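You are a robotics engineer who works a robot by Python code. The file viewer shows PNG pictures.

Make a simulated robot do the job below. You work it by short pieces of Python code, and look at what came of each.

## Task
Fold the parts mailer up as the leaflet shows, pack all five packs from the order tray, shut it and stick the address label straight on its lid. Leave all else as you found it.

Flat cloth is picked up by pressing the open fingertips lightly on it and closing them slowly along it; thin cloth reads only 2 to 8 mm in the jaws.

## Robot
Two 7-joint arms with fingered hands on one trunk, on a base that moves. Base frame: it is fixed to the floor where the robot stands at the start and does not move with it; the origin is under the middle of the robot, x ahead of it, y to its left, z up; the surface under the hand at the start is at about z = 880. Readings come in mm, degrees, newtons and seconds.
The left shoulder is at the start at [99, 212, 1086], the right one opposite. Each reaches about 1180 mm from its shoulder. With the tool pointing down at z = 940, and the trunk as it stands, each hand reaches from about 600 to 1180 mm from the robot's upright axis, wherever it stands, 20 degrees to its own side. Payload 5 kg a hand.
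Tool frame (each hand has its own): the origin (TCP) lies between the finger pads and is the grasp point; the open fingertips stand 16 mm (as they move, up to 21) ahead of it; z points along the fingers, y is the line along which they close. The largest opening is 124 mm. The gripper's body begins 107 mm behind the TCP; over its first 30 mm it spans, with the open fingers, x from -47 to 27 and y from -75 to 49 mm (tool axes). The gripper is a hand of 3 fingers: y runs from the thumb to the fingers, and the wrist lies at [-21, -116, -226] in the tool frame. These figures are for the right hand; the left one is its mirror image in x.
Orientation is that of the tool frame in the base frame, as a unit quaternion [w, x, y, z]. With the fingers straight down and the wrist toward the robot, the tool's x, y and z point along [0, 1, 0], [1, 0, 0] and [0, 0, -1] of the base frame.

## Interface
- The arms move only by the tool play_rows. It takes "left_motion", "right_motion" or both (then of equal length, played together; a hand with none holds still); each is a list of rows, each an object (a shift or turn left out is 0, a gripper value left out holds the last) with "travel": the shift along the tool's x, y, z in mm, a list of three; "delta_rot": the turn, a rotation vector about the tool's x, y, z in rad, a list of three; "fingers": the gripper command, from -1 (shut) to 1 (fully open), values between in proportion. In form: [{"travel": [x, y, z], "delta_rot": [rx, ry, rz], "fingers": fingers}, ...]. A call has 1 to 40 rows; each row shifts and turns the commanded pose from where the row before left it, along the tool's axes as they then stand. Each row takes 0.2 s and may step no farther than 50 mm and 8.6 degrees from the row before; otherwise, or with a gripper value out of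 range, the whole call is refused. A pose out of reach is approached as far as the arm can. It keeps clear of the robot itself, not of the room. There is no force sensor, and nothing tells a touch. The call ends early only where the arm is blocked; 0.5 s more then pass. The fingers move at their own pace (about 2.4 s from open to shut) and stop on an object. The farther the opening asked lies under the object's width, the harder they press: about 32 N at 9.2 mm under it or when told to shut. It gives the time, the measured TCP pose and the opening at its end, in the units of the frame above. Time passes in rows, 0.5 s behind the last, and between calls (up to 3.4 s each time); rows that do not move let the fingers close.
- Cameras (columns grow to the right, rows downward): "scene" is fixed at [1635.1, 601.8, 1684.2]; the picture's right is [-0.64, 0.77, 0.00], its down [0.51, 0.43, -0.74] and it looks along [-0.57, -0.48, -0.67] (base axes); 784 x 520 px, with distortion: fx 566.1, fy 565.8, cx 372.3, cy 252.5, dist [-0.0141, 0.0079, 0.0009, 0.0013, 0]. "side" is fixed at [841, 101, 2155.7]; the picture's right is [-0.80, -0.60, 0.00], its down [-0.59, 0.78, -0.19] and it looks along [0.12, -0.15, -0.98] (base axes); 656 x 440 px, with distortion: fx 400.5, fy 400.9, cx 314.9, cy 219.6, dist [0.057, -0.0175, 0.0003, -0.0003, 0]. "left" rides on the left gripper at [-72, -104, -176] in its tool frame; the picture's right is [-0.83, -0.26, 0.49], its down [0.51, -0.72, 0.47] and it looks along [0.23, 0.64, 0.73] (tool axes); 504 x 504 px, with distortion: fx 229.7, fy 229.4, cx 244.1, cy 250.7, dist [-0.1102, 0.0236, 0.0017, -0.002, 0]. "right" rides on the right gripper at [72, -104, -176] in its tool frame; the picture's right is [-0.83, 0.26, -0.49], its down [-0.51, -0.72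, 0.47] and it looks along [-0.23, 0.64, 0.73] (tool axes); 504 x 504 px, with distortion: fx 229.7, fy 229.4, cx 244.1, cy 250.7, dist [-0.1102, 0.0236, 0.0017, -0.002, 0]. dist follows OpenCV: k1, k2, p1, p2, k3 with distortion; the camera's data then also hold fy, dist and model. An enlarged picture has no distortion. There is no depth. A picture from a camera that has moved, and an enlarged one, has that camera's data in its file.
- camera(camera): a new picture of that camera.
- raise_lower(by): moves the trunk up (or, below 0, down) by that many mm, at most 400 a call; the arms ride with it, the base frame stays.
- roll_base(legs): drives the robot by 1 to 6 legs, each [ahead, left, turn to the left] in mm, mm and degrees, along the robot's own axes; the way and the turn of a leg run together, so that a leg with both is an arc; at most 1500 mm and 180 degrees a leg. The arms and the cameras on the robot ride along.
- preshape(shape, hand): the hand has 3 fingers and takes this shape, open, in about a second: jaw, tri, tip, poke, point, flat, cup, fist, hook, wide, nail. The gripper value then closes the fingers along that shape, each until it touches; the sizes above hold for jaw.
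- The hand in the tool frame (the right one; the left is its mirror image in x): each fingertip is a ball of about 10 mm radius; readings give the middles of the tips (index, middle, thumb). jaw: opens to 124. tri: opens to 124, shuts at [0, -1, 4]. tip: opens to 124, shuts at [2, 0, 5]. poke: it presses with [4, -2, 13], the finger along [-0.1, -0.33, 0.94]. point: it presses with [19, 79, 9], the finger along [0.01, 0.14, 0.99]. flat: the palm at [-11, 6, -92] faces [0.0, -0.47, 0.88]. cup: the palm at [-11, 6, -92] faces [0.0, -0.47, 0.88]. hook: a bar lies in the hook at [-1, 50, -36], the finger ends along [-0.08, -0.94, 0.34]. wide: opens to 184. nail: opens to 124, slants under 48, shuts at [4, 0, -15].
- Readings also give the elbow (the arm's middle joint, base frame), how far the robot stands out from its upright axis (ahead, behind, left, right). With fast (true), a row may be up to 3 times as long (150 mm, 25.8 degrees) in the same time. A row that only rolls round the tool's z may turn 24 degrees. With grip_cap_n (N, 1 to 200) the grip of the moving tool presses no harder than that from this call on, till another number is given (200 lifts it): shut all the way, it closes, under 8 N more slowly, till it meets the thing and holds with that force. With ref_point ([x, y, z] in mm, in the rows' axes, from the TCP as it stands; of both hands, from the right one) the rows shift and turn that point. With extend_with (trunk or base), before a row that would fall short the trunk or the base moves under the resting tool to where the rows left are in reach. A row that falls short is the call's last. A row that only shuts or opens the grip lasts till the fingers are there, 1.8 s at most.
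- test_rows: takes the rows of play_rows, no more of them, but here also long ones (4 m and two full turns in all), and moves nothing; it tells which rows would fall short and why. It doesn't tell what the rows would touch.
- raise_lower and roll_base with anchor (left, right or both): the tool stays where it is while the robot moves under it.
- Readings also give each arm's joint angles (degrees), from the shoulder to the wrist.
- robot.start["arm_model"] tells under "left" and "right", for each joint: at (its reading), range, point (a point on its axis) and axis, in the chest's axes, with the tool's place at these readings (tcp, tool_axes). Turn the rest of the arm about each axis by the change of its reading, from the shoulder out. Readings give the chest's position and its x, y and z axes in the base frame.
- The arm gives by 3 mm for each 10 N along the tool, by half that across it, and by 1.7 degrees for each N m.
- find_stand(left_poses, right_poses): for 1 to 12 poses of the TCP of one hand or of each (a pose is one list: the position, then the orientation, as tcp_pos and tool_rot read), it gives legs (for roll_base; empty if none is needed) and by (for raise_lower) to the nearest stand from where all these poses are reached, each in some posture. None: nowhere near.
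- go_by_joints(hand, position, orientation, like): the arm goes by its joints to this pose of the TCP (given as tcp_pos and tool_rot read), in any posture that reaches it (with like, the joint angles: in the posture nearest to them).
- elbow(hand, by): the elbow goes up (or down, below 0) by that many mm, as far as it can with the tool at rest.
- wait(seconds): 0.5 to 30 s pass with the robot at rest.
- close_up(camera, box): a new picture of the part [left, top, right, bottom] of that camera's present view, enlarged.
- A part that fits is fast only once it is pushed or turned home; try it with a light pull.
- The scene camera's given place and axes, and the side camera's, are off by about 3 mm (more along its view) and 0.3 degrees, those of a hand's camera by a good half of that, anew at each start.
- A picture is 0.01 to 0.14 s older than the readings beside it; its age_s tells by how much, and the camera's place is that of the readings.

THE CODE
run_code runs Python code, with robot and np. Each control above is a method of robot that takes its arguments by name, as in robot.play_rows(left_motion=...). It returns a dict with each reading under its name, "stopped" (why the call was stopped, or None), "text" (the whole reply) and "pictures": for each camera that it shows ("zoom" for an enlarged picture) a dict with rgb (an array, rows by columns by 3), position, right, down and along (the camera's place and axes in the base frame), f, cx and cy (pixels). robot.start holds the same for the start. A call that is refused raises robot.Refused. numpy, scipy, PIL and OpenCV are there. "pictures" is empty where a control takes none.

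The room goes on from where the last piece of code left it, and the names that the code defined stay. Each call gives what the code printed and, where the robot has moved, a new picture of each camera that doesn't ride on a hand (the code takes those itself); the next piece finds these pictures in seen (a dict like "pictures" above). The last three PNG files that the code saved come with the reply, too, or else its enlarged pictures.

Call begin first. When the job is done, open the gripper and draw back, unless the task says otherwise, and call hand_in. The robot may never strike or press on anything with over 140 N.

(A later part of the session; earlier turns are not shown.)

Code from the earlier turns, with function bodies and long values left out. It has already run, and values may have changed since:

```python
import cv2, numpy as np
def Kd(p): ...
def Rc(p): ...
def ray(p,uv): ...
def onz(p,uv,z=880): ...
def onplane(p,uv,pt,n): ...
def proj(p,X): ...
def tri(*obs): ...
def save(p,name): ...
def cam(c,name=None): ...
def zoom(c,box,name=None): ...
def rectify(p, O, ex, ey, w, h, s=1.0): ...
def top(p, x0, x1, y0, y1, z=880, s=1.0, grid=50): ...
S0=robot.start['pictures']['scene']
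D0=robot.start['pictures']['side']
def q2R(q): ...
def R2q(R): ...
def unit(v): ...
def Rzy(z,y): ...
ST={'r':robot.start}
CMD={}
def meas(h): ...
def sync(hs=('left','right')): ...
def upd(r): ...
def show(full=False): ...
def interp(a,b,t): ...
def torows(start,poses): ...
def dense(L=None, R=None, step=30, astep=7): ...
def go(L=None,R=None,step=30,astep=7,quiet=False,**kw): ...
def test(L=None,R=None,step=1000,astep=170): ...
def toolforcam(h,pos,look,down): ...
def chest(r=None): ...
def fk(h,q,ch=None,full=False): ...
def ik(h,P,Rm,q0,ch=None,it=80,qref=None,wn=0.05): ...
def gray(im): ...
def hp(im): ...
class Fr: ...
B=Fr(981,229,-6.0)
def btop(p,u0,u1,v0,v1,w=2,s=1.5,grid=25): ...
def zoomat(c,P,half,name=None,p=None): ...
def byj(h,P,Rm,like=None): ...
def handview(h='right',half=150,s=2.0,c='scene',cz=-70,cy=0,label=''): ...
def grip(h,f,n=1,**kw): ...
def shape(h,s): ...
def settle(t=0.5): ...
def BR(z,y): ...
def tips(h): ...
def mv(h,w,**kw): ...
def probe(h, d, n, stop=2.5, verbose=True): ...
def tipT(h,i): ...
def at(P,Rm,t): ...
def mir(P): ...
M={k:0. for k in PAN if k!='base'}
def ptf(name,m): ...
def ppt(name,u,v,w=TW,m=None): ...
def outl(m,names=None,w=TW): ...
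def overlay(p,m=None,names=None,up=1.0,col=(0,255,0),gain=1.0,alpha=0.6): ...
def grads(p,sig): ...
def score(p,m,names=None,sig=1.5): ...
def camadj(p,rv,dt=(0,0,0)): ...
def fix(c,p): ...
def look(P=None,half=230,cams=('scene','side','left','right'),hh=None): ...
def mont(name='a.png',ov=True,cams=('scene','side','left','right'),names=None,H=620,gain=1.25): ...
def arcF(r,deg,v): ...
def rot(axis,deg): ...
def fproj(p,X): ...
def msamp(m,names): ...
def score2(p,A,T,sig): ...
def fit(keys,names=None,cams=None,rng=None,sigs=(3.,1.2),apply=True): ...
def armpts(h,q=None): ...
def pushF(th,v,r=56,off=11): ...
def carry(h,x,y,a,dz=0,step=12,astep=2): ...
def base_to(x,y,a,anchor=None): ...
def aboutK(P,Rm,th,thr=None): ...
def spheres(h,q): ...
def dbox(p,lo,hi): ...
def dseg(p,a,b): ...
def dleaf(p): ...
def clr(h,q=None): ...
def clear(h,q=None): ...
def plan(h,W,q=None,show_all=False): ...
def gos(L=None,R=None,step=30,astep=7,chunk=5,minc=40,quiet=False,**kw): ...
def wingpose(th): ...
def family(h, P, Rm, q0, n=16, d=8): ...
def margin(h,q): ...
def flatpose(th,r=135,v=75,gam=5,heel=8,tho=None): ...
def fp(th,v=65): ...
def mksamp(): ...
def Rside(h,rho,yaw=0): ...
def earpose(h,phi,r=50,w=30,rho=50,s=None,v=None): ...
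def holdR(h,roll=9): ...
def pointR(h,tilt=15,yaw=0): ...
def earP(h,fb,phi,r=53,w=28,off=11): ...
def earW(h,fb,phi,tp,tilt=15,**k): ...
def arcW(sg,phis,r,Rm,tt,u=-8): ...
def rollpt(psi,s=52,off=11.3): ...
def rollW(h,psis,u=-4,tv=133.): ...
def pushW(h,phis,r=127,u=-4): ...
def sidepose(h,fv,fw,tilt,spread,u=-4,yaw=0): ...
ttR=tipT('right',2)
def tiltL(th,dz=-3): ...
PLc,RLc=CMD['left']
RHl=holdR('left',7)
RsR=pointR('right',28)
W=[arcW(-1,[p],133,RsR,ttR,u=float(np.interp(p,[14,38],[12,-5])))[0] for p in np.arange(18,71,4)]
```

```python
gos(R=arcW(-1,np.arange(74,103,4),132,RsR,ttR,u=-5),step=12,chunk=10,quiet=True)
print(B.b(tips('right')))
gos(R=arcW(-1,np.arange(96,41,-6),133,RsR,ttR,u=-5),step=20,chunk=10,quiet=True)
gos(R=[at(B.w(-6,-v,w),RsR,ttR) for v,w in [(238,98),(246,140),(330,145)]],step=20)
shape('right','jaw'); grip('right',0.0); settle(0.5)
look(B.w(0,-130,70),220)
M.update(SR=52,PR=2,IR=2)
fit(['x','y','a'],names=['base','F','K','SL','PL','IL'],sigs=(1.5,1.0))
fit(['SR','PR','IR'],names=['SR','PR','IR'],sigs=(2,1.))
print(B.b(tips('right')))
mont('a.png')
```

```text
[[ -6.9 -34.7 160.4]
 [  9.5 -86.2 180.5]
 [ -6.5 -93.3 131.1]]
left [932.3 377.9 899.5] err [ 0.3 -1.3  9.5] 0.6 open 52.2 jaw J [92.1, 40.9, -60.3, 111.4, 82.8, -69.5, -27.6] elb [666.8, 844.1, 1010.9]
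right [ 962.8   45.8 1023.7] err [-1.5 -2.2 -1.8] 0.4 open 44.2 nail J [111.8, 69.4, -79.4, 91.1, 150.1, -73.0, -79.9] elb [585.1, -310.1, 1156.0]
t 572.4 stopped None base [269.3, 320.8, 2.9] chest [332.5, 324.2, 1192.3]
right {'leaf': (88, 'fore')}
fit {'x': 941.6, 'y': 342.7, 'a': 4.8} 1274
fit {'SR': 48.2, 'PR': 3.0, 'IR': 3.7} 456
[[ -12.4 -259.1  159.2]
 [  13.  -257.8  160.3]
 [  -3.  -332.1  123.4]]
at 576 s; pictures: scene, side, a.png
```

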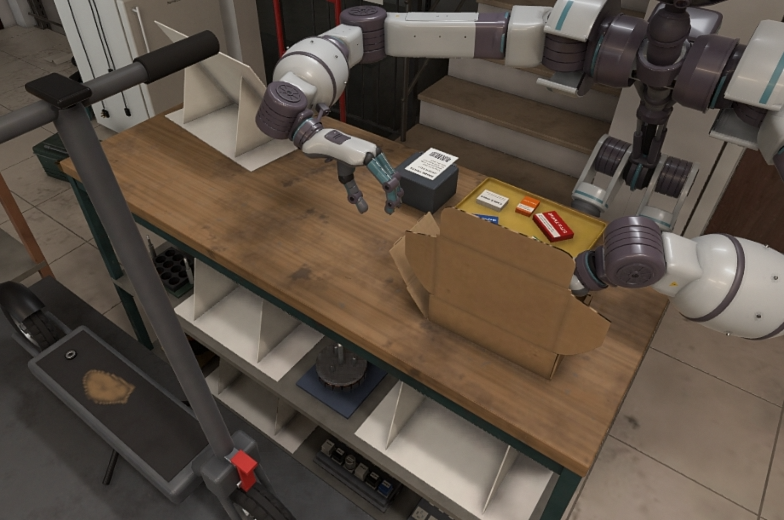

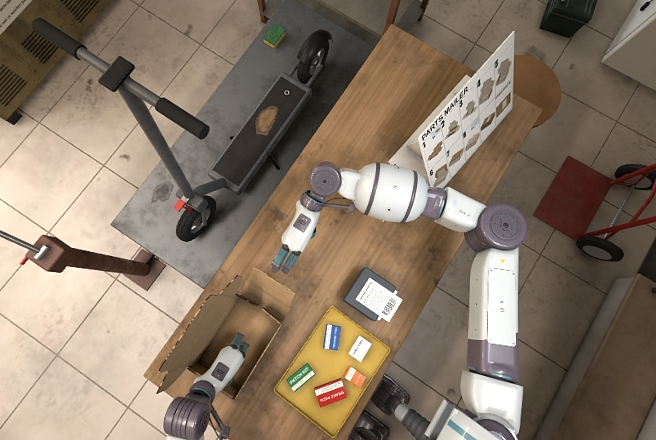

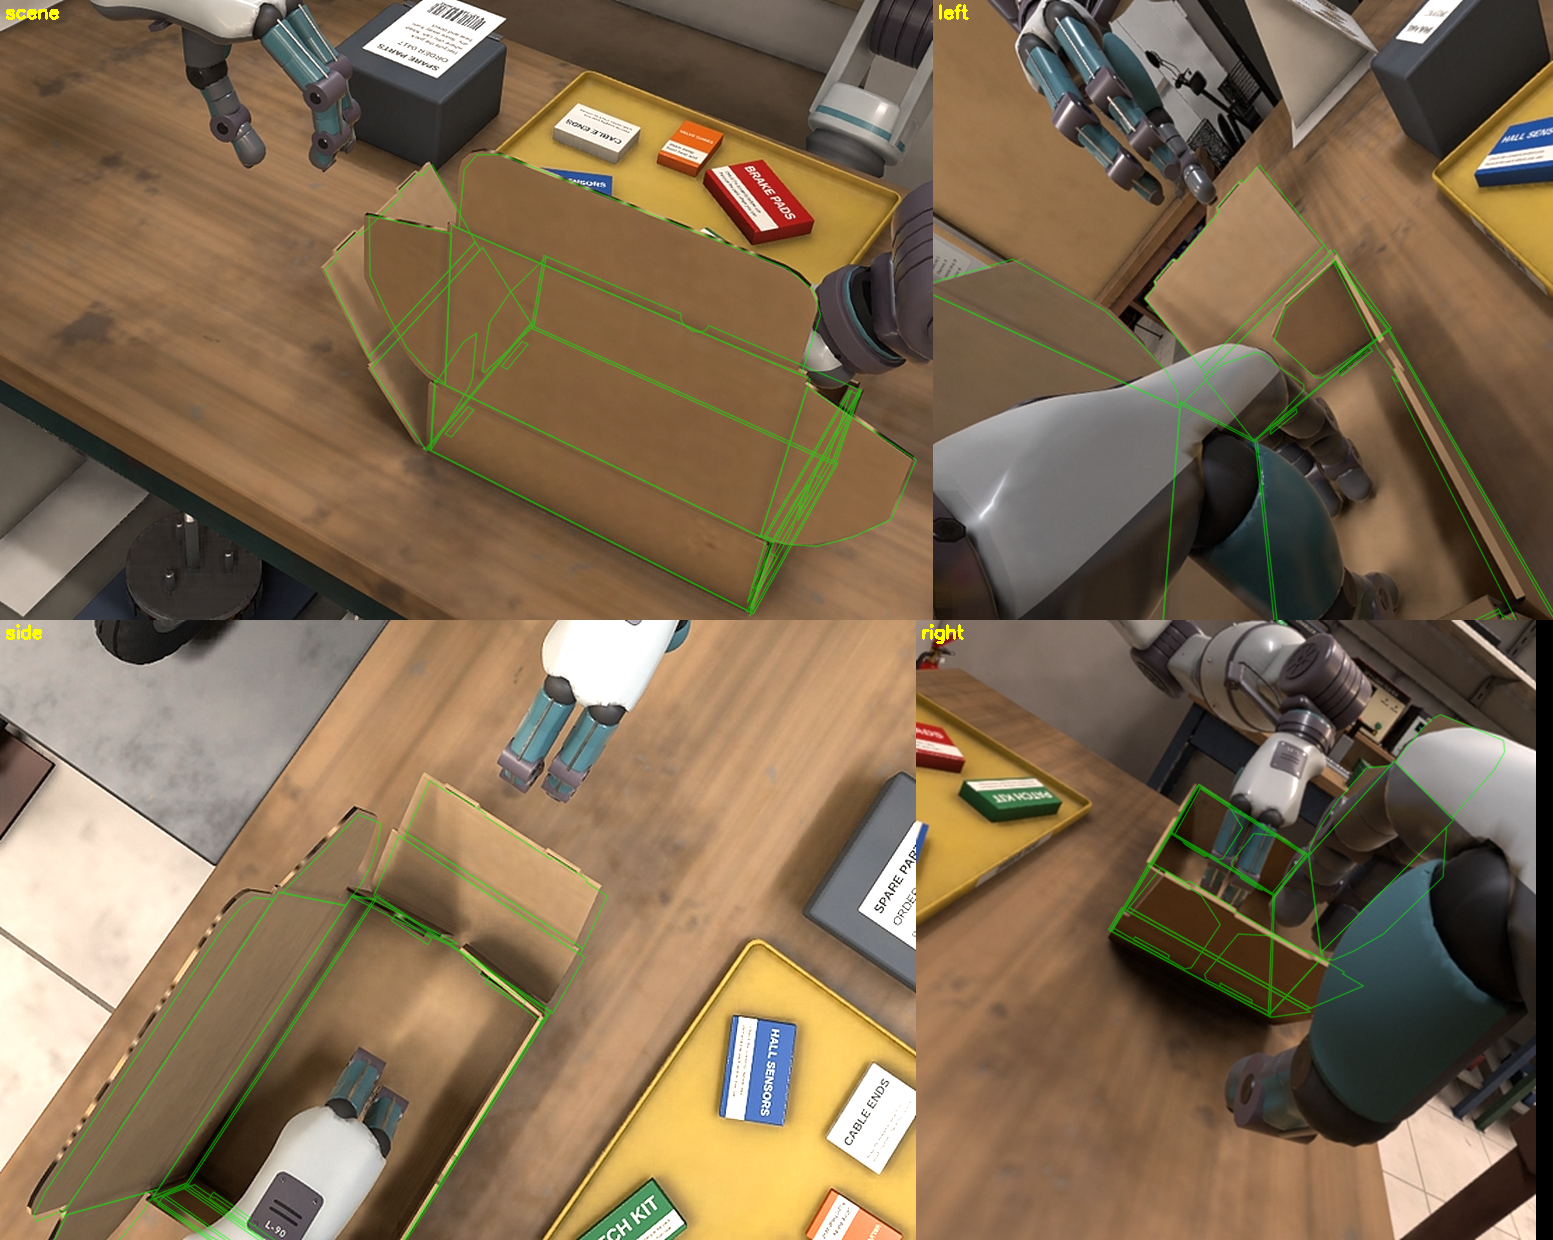

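```python
M.update(x=942.8,y=341.8,a=5.0);B.set(942.8,341.8,5.0)
W0=[sidepose('right',258,110,34,82),sidepose('right',248,80,38,82),sidepose('right',232,78,38,82)]
W1=pushW('right',np.arange(40,90,6),r=130,u=-2)+rollW('right',np.arange(20,91,10),u=-2)
plan('right',W0+W1)
gos(R=W0,step=25,quiet=True)
gos(R=W1,step=12,chunk=10)
print(B.b(tips('right')),B.b(tips('left')))
look(B.w(0,-90,70),170)
M.update(SR=90,PR=45,IR=45,eFR=90,eKR=90)
fit(['x','y','a'],names=['base','F','K','SL','PL','IL','SR','PR','IR'],sigs=(1.5,1.0))
mont('a.png')
```

```text
plan right err 0.0 endq [109.3  58.7 -85.2 101.7 146.3 -50.9 -75.6] elbow [ 655.1 -261.7 1127.7] {'table': (88, 'wrist'), 'disp': (77, 'fore'), 'leaf': (77, 'fore')}
left [932.7 376.3 900.9] err [ 0.7 -2.9 10.9] 0.9 open 49.5 jaw J [92.4, 40.9, -60.0, 111.5, 83.3, -69.5, -27.8] elb [666.6, 846.2, 1006.6]
right [946.2 239.1 955.7] err [-0.1 -1.9  0.1] 0.4 open 61.6 jaw J [98.6, 57.9, -70.4, 102.0, 138.4, -55.0, -69.6] elb [649.9, -258.1, 1079.3]
t 584.6 stopped None base [269.3, 320.8, 2.9] chest [333.7, 324.5, 1188.7]
right {'table': (121, 'fore'), 'disp': (53, 'fore'), 'leaf': (144, 'elbow')}
[[ -13.   -65.3   92. ]
 [   9.2  -64.5   91.7]
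 [  -4.9 -136.5   51.3]] [[-13.3   0.4  15.1]
 [  9.3  -1.4  19.1]
 [ -6.6  67.9  17.1]]
fit {'x': 944.5, 'y': 337.7, 'a': 5.4} 1465
at 585 s; pictures: scene, side, a.png
```

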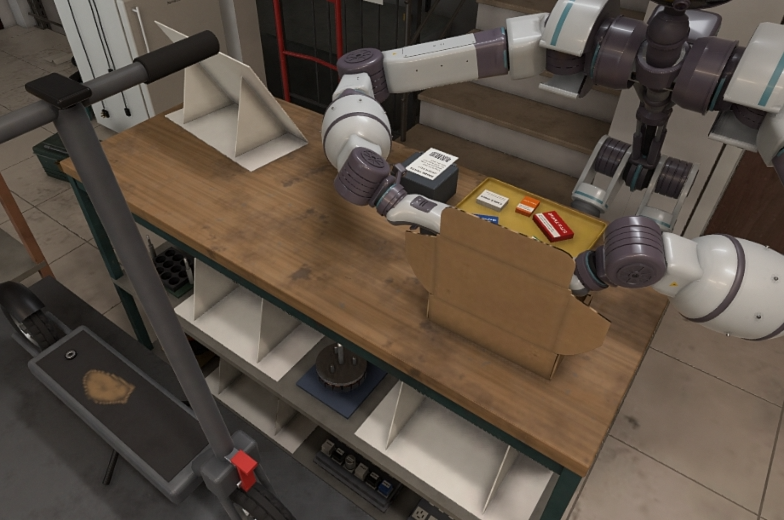

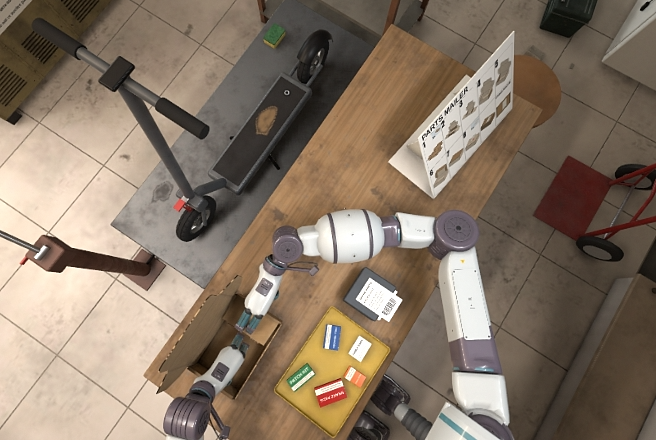

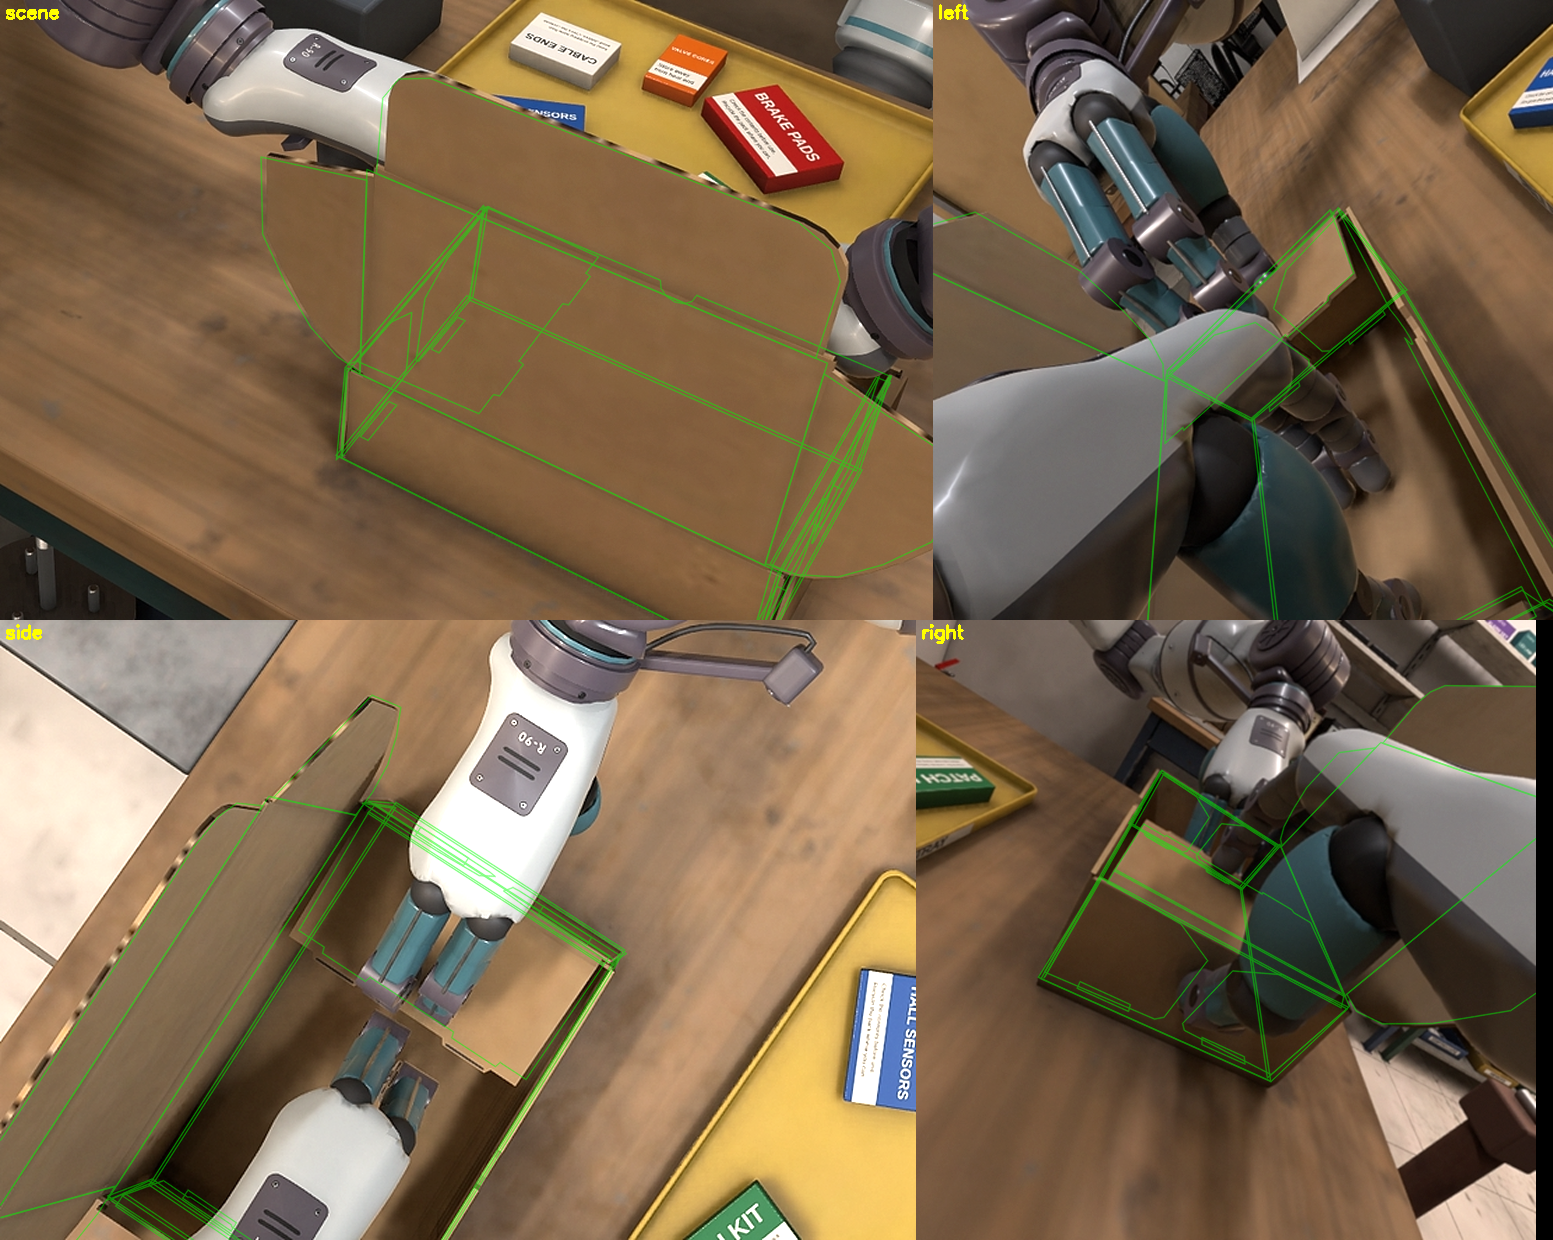

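```python
M.update(x=944,y=341.3,a=5.2);B.set(944,341.3,5.2)
W=rollW('right',[102,114,126,136,146],u=-1)+[sidepose('right',fv,fw,t,133-fv,u=-1) for fv,fw,t in [(75,31,2),(79,23,0),(84,18,0)]]
gos(R=W,step=6,astep=4,chunk=10)
print(B.b(tips('right')))
RRp=pointR('right',0)
go(R=[(B.w(-4.3,-111,22),RRp,-1)],step=2,quiet=True,grip_cap_n=200); settle(0.5)
print(ST['r']['right_opening'],B.b(tips('right')),meas('right')[0]-CMD['right'][0])
go(R=[(B.w(-4.3,-117,26),RRp,-1)],step=2,quiet=True); settle(0.5)
print(ST['r']['right_opening'],B.b(tips('right')),meas('right')[0]-CMD['right'][0])
look(B.w(0,-100,30),110)
mont('a.png',ov=False,gain=1.6)
```

```text
left [932.7 376.2 900.9] err [ 0.7 -3.  10.9] 0.9 open 49.5 jaw J [92.4, 40.9, -59.9, 111.5, 83.3, -69.6, -27.7] elb [664.9, 846.9, 1005.6]
right [949.9 229.8 906.9] err [ 0.4 -3.6  3.9] 0.3 open 30.4 jaw J [113.4, 52.2, -85.2, 104.4, 110.9, -62.1, -46.6] elb [699.9, -224.5, 1134.1]
t 588.6 stopped None base [269.3, 320.7, 2.9] chest [332.2, 324.2, 1187.7]
right {'table': (123, 'wrist'), 'disp': (100, 'fore')}
[[ -12.1  -91.    23.3]
 [  10.6  -89.1   23.3]
 [  -4.3 -134.7   24.1]]
25.8 [[ -11.8  -94.2   22.6]
 [  12.2  -94.1   22.8]
 [  -4.7 -133.6   23.3]] [ 0.4 -3.   4. ]
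12.6 [[ -12.6 -107.7   22.5]
 [  11.  -105.4   22.7]
 [  -4.4 -131.8   24.1]] [ 0.4 -2.2 -0.8]
at 592 s; pictures: scene, side, a.png
```

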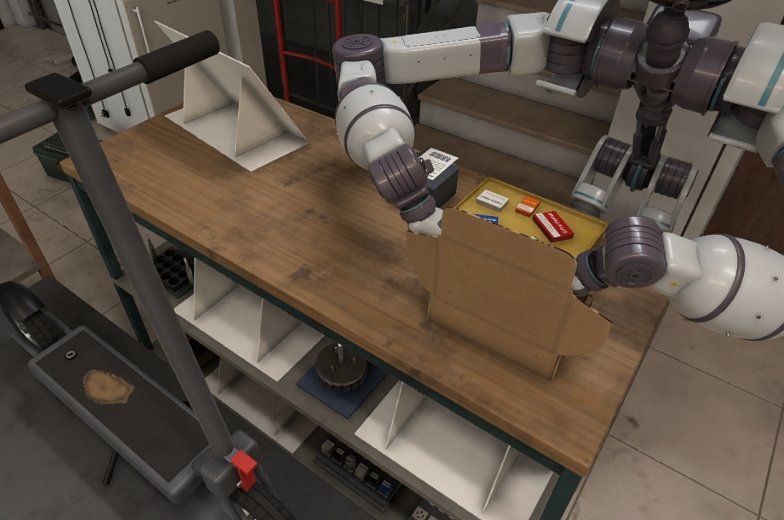

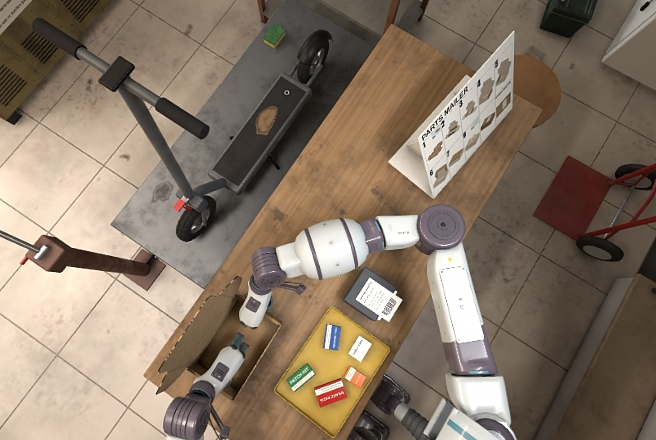

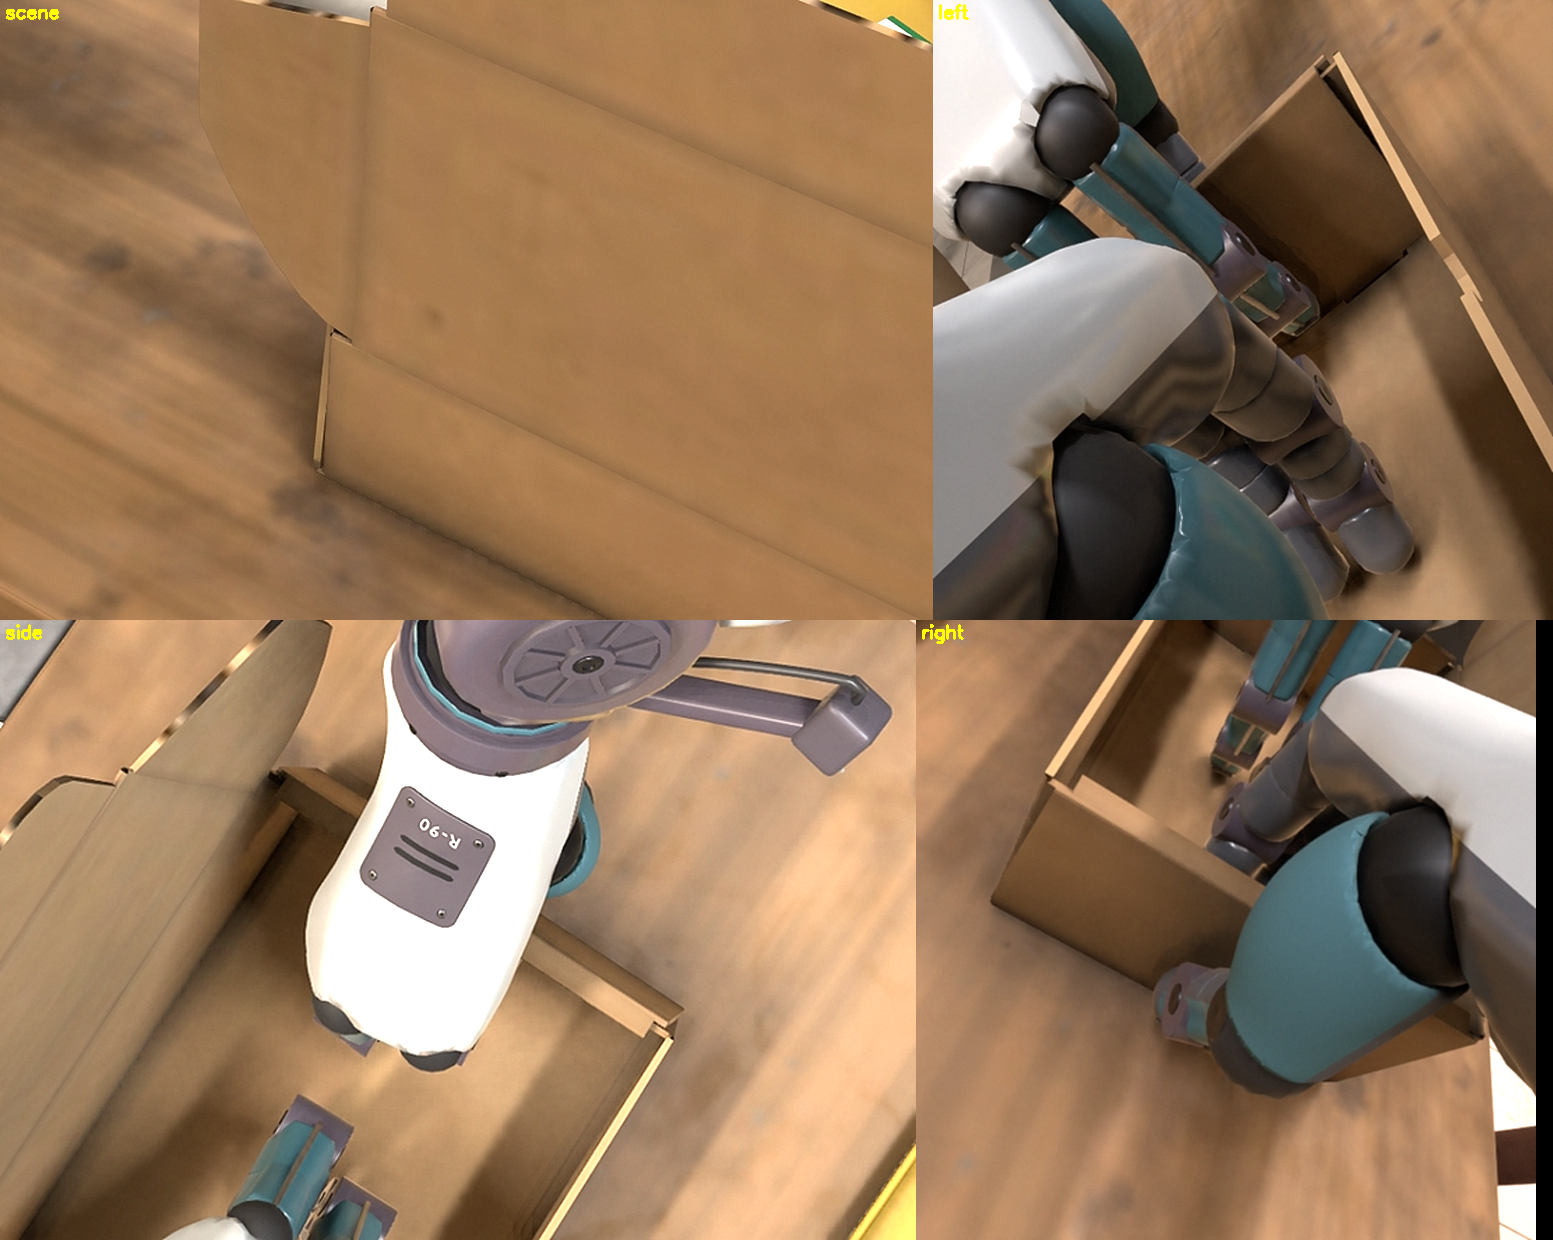

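```python
go(R=[(B.w(-4.3,-118,25),RRp,-0.45)],quiet=True); settle(0.6)
gos(R=[(B.w(-4.3,-118,115),RRp),(B.w(-14,-140,150),holdR('right',7))],step=15,quiet=True)
go(L=[(B.w(-6,42,25),RHl),(B.w(-10,42,120),RHl),(B.w(-14,140,150),RHl)],step=15)
M.update(SR=90,PR=90,IR=90)
look(B.w(0,0,40),200)
fit(['x','y','a'],names=['base','F','K','SL','PL','IL','SR','PR','IR'],sigs=(2,1.0))
fit(['K','lid','wL','wR','flap'],names=['K','lid','flap','wL','wR'],sigs=(2,1.))
fit(['F','SL','SR'],names=['F','SL','PL','IL','SR','PR','IR'],sigs=(1.5,1.))
mont('a.png')
ims=[zoomat('left',B.w(0,-113,10),70)['rgb'],zoomat('right',B.w(0,113,10),70)['rgb']]
save(np.clip(np.hstack([cv2.resize(i,(760,760),interpolation=cv2.INTER_CUBIC) for i in ims]).astype(float)*1.8,0,255).astype(np.uint8),'b.png')
```

```text
left [ 917.5  477.7 1031. ] err [ 0.1 -1.8  1. ] 0.3 open 51.7 jaw J [99.2, 49.6, -51.5, 113.2, 97.1, -79.4, -30.6] elb [637.7, 896.4, 1075.9]
right [ 941.9  198.  1029.5] err [-0.8 -2.6 -0.5] 0.2 open 33.3 jaw J [121.5, 57.6, -80.7, 109.5, 113.1, -66.8, -44.7] elb [669.3, -255.2, 1188.0]
t 599.8 stopped None base [269.3, 320.7, 2.9] chest [335.3, 324.0, 1189.4]
fit {'x': 943.9, 'y': 340.4, 'a': 5.6} 1893
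fit {'K': 87.1, 'lid': -1.7, 'wL': -0.4, 'wR': 8.2, 'flap': 3.5} 760
fit {'F': 87.6, 'SL': 89.4, 'SR': 89.0} 1332
at 600 s; pictures: scene, side, a.png, b.png
```

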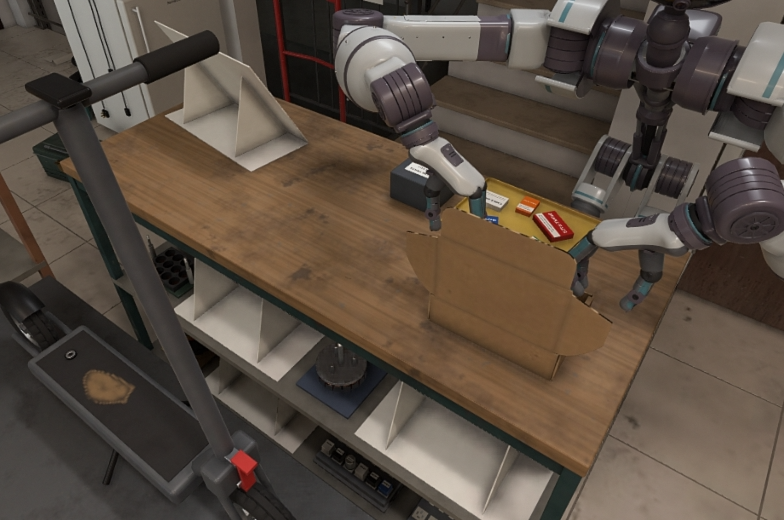

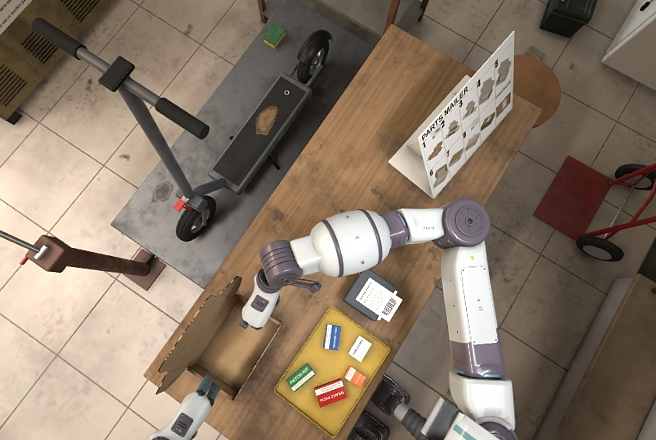

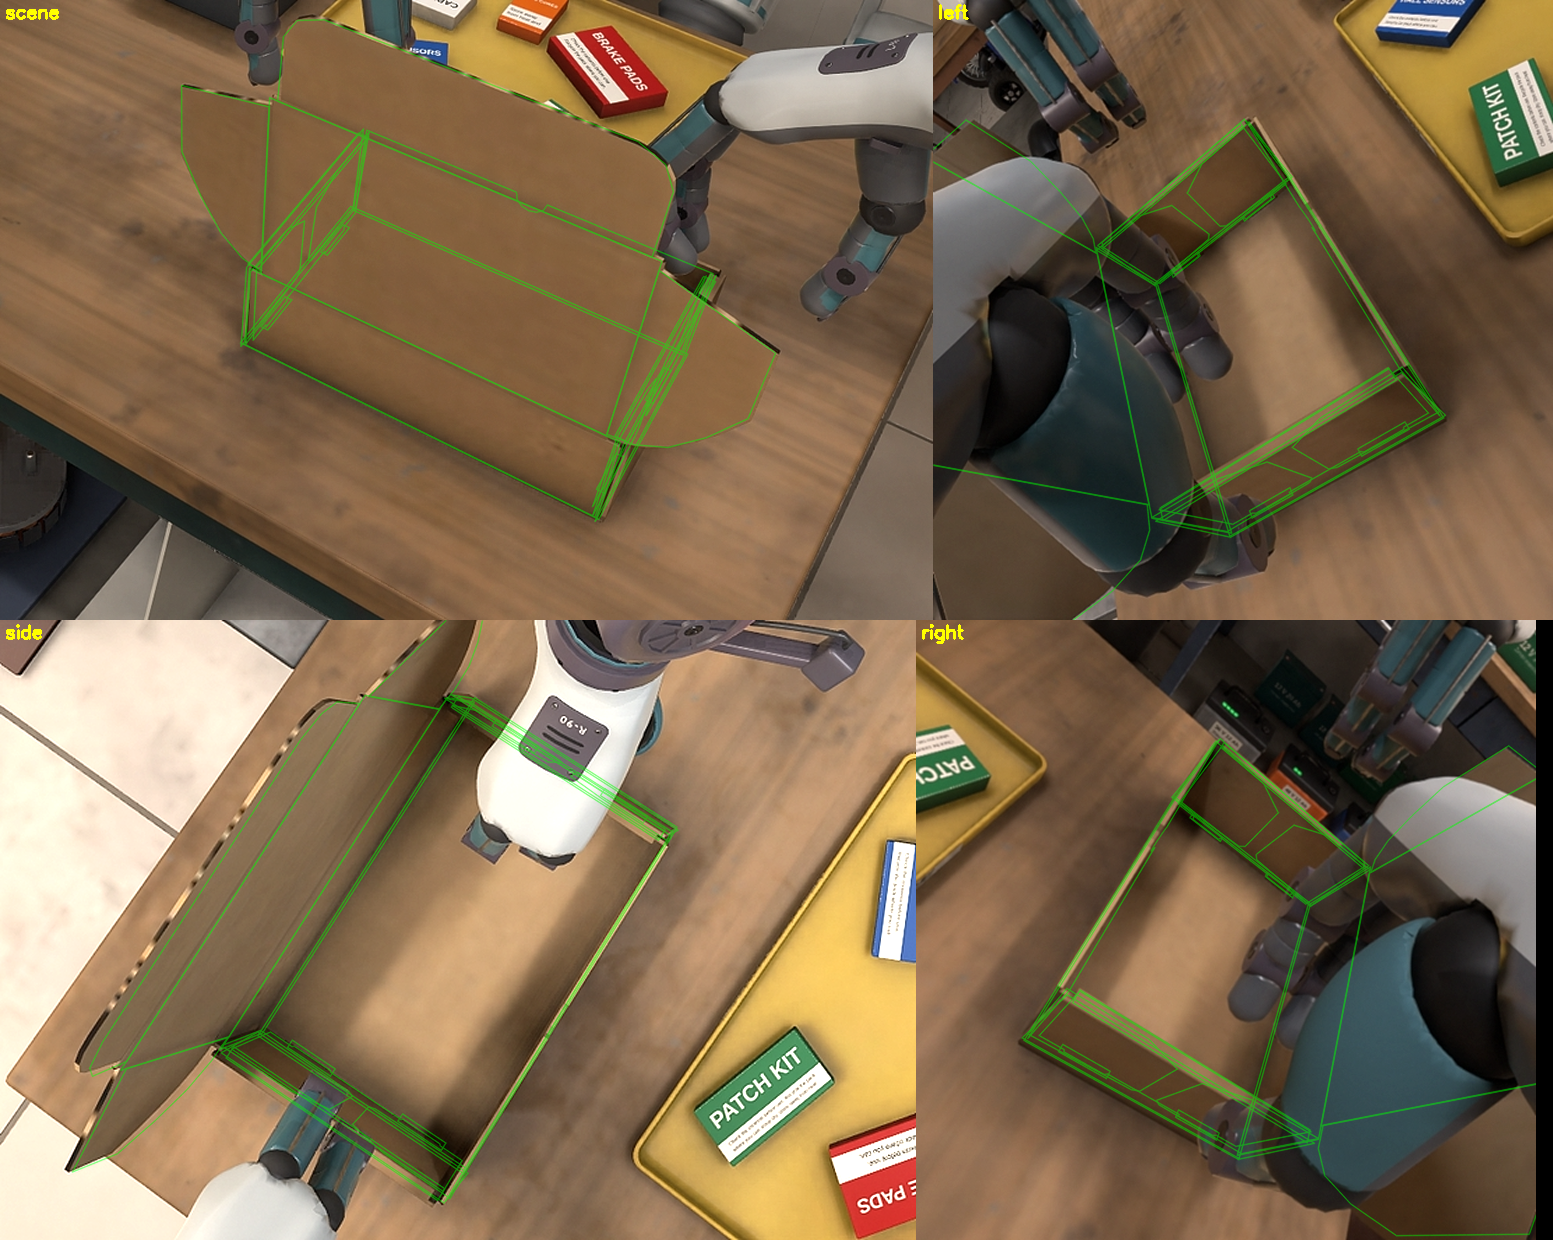

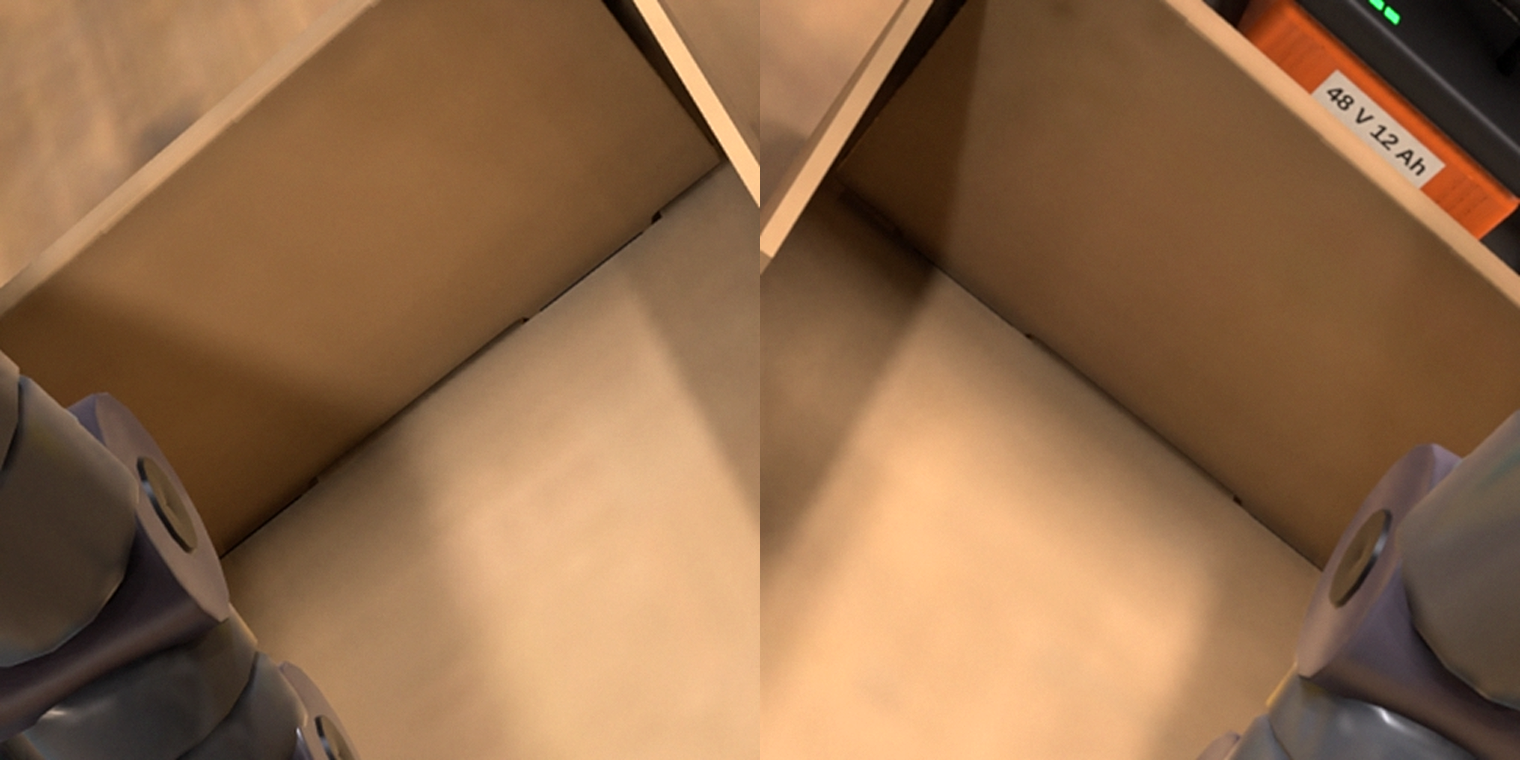

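```python
p=zoom('side',[400,25,560,200]); save(cv2.resize(p['rgb'],None,fx=2,fy=2,interpolation=cv2.INTER_CUBIC),'a.png')
p=zoom('side',[265,300,465,434]); save(cv2.resize(p['rgb'],None,fx=2,fy=2,interpolation=cv2.INTER_CUBIC),'b.png')
import os; print([f for f in os.listdir('.') if not f[0].isdigit()])
```

```text
['now.json', '.link', '.new', 'a.png', '.mark', 'c.png', '.shown', 'printed.txt', 'pics', 'b.png']
at 600 s; pictures: a.png, b.png
```

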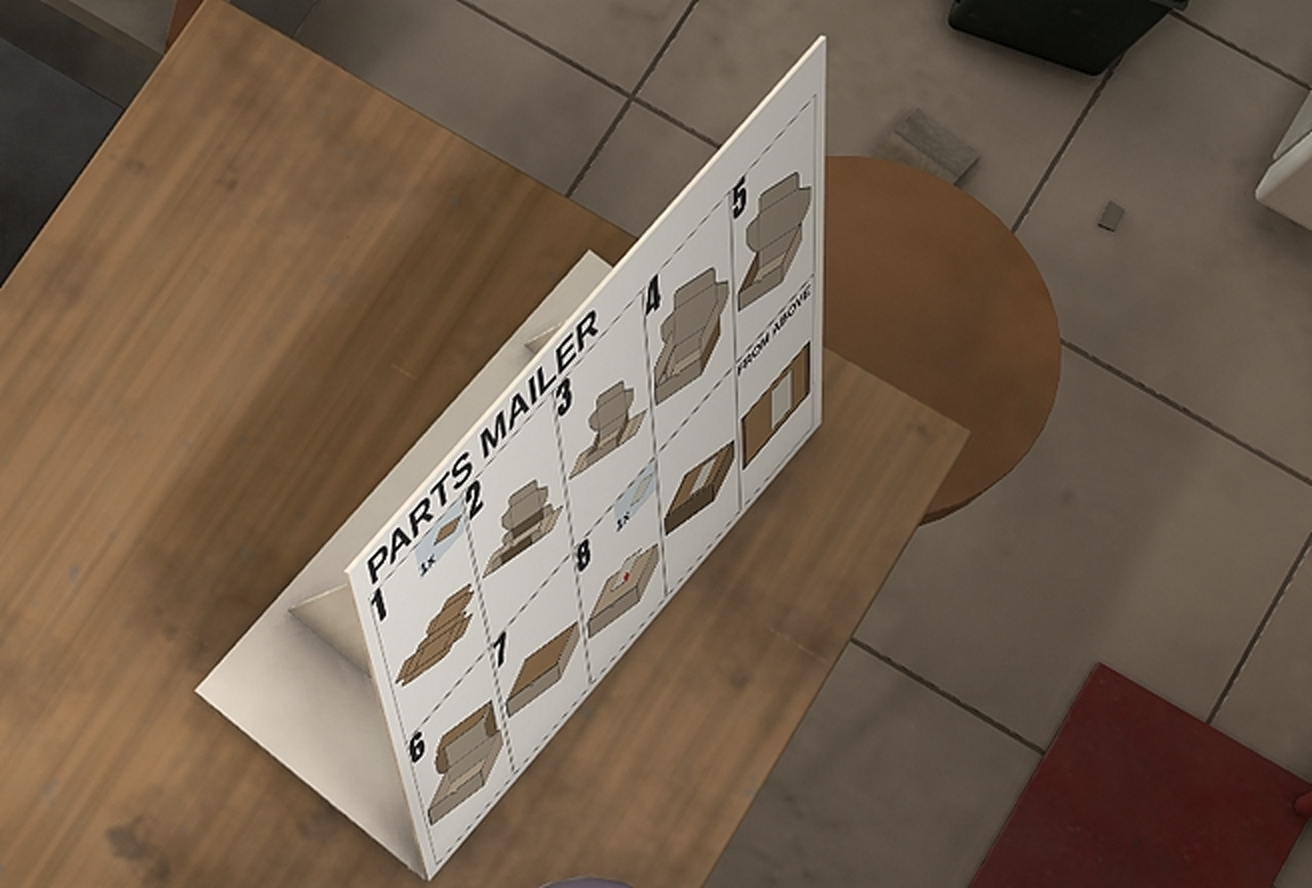

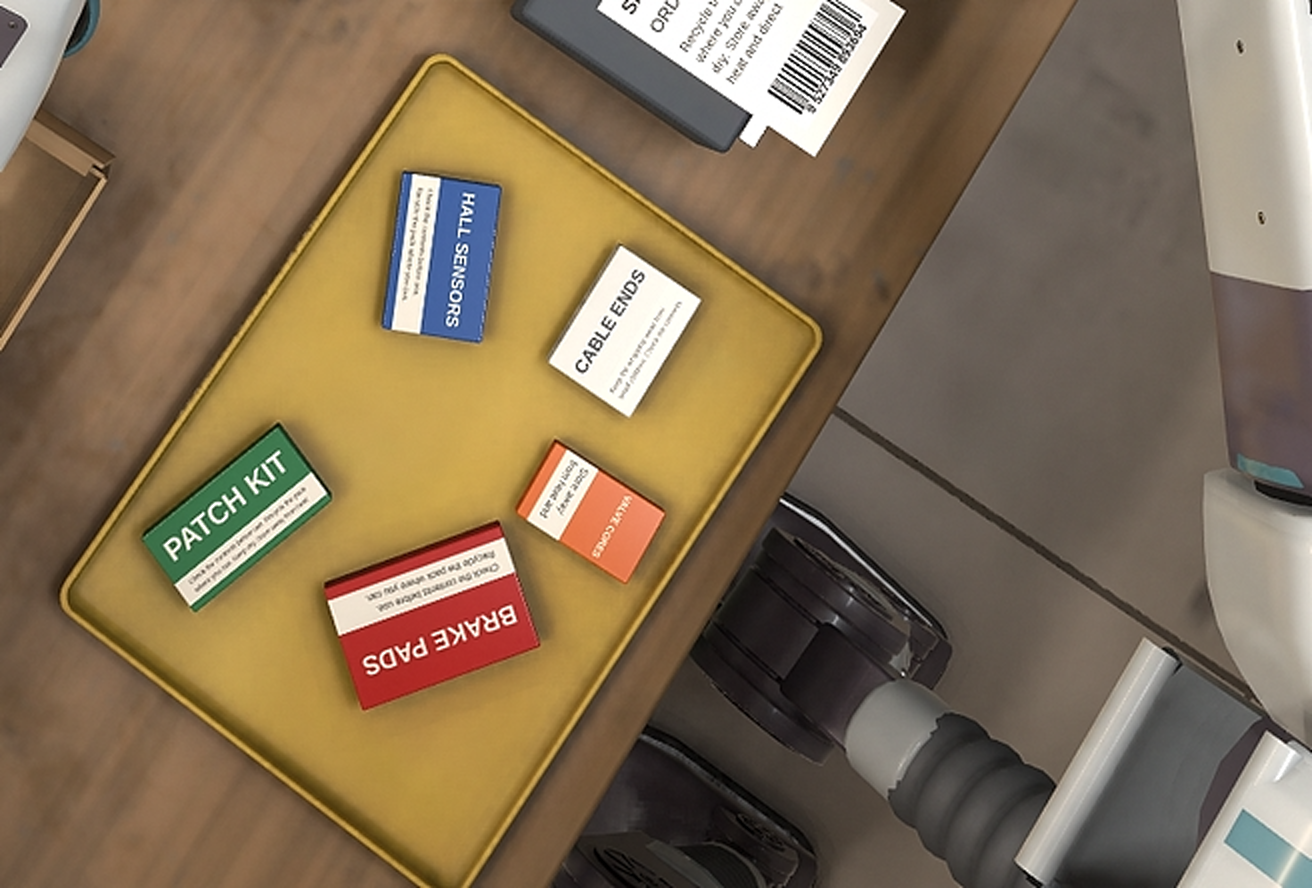

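```python
pT=fix('side',zoomat('side',[680,230,900],135,p=D0))
pS=fix('scene',zoomat('scene',[660,220,900],110,p=S0))
def big(p,k=2,gain=1.3): return np.clip(cv2.resize(p['rgb'],None,fx=k,fy=k,interpolation=cv2.INTER_CUBIC).astype(float)*gain,0,255).astype(np.uint8)
save(big(pT,2,1.1),'a.png'); save(big(pS,2),'b.png')
print(pT['rgb'].shape,pS['rgb'].shape)
```

```text
(444, 656, 3) (521, 784, 3)
at 600 s; pictures: a.png, b.png
```

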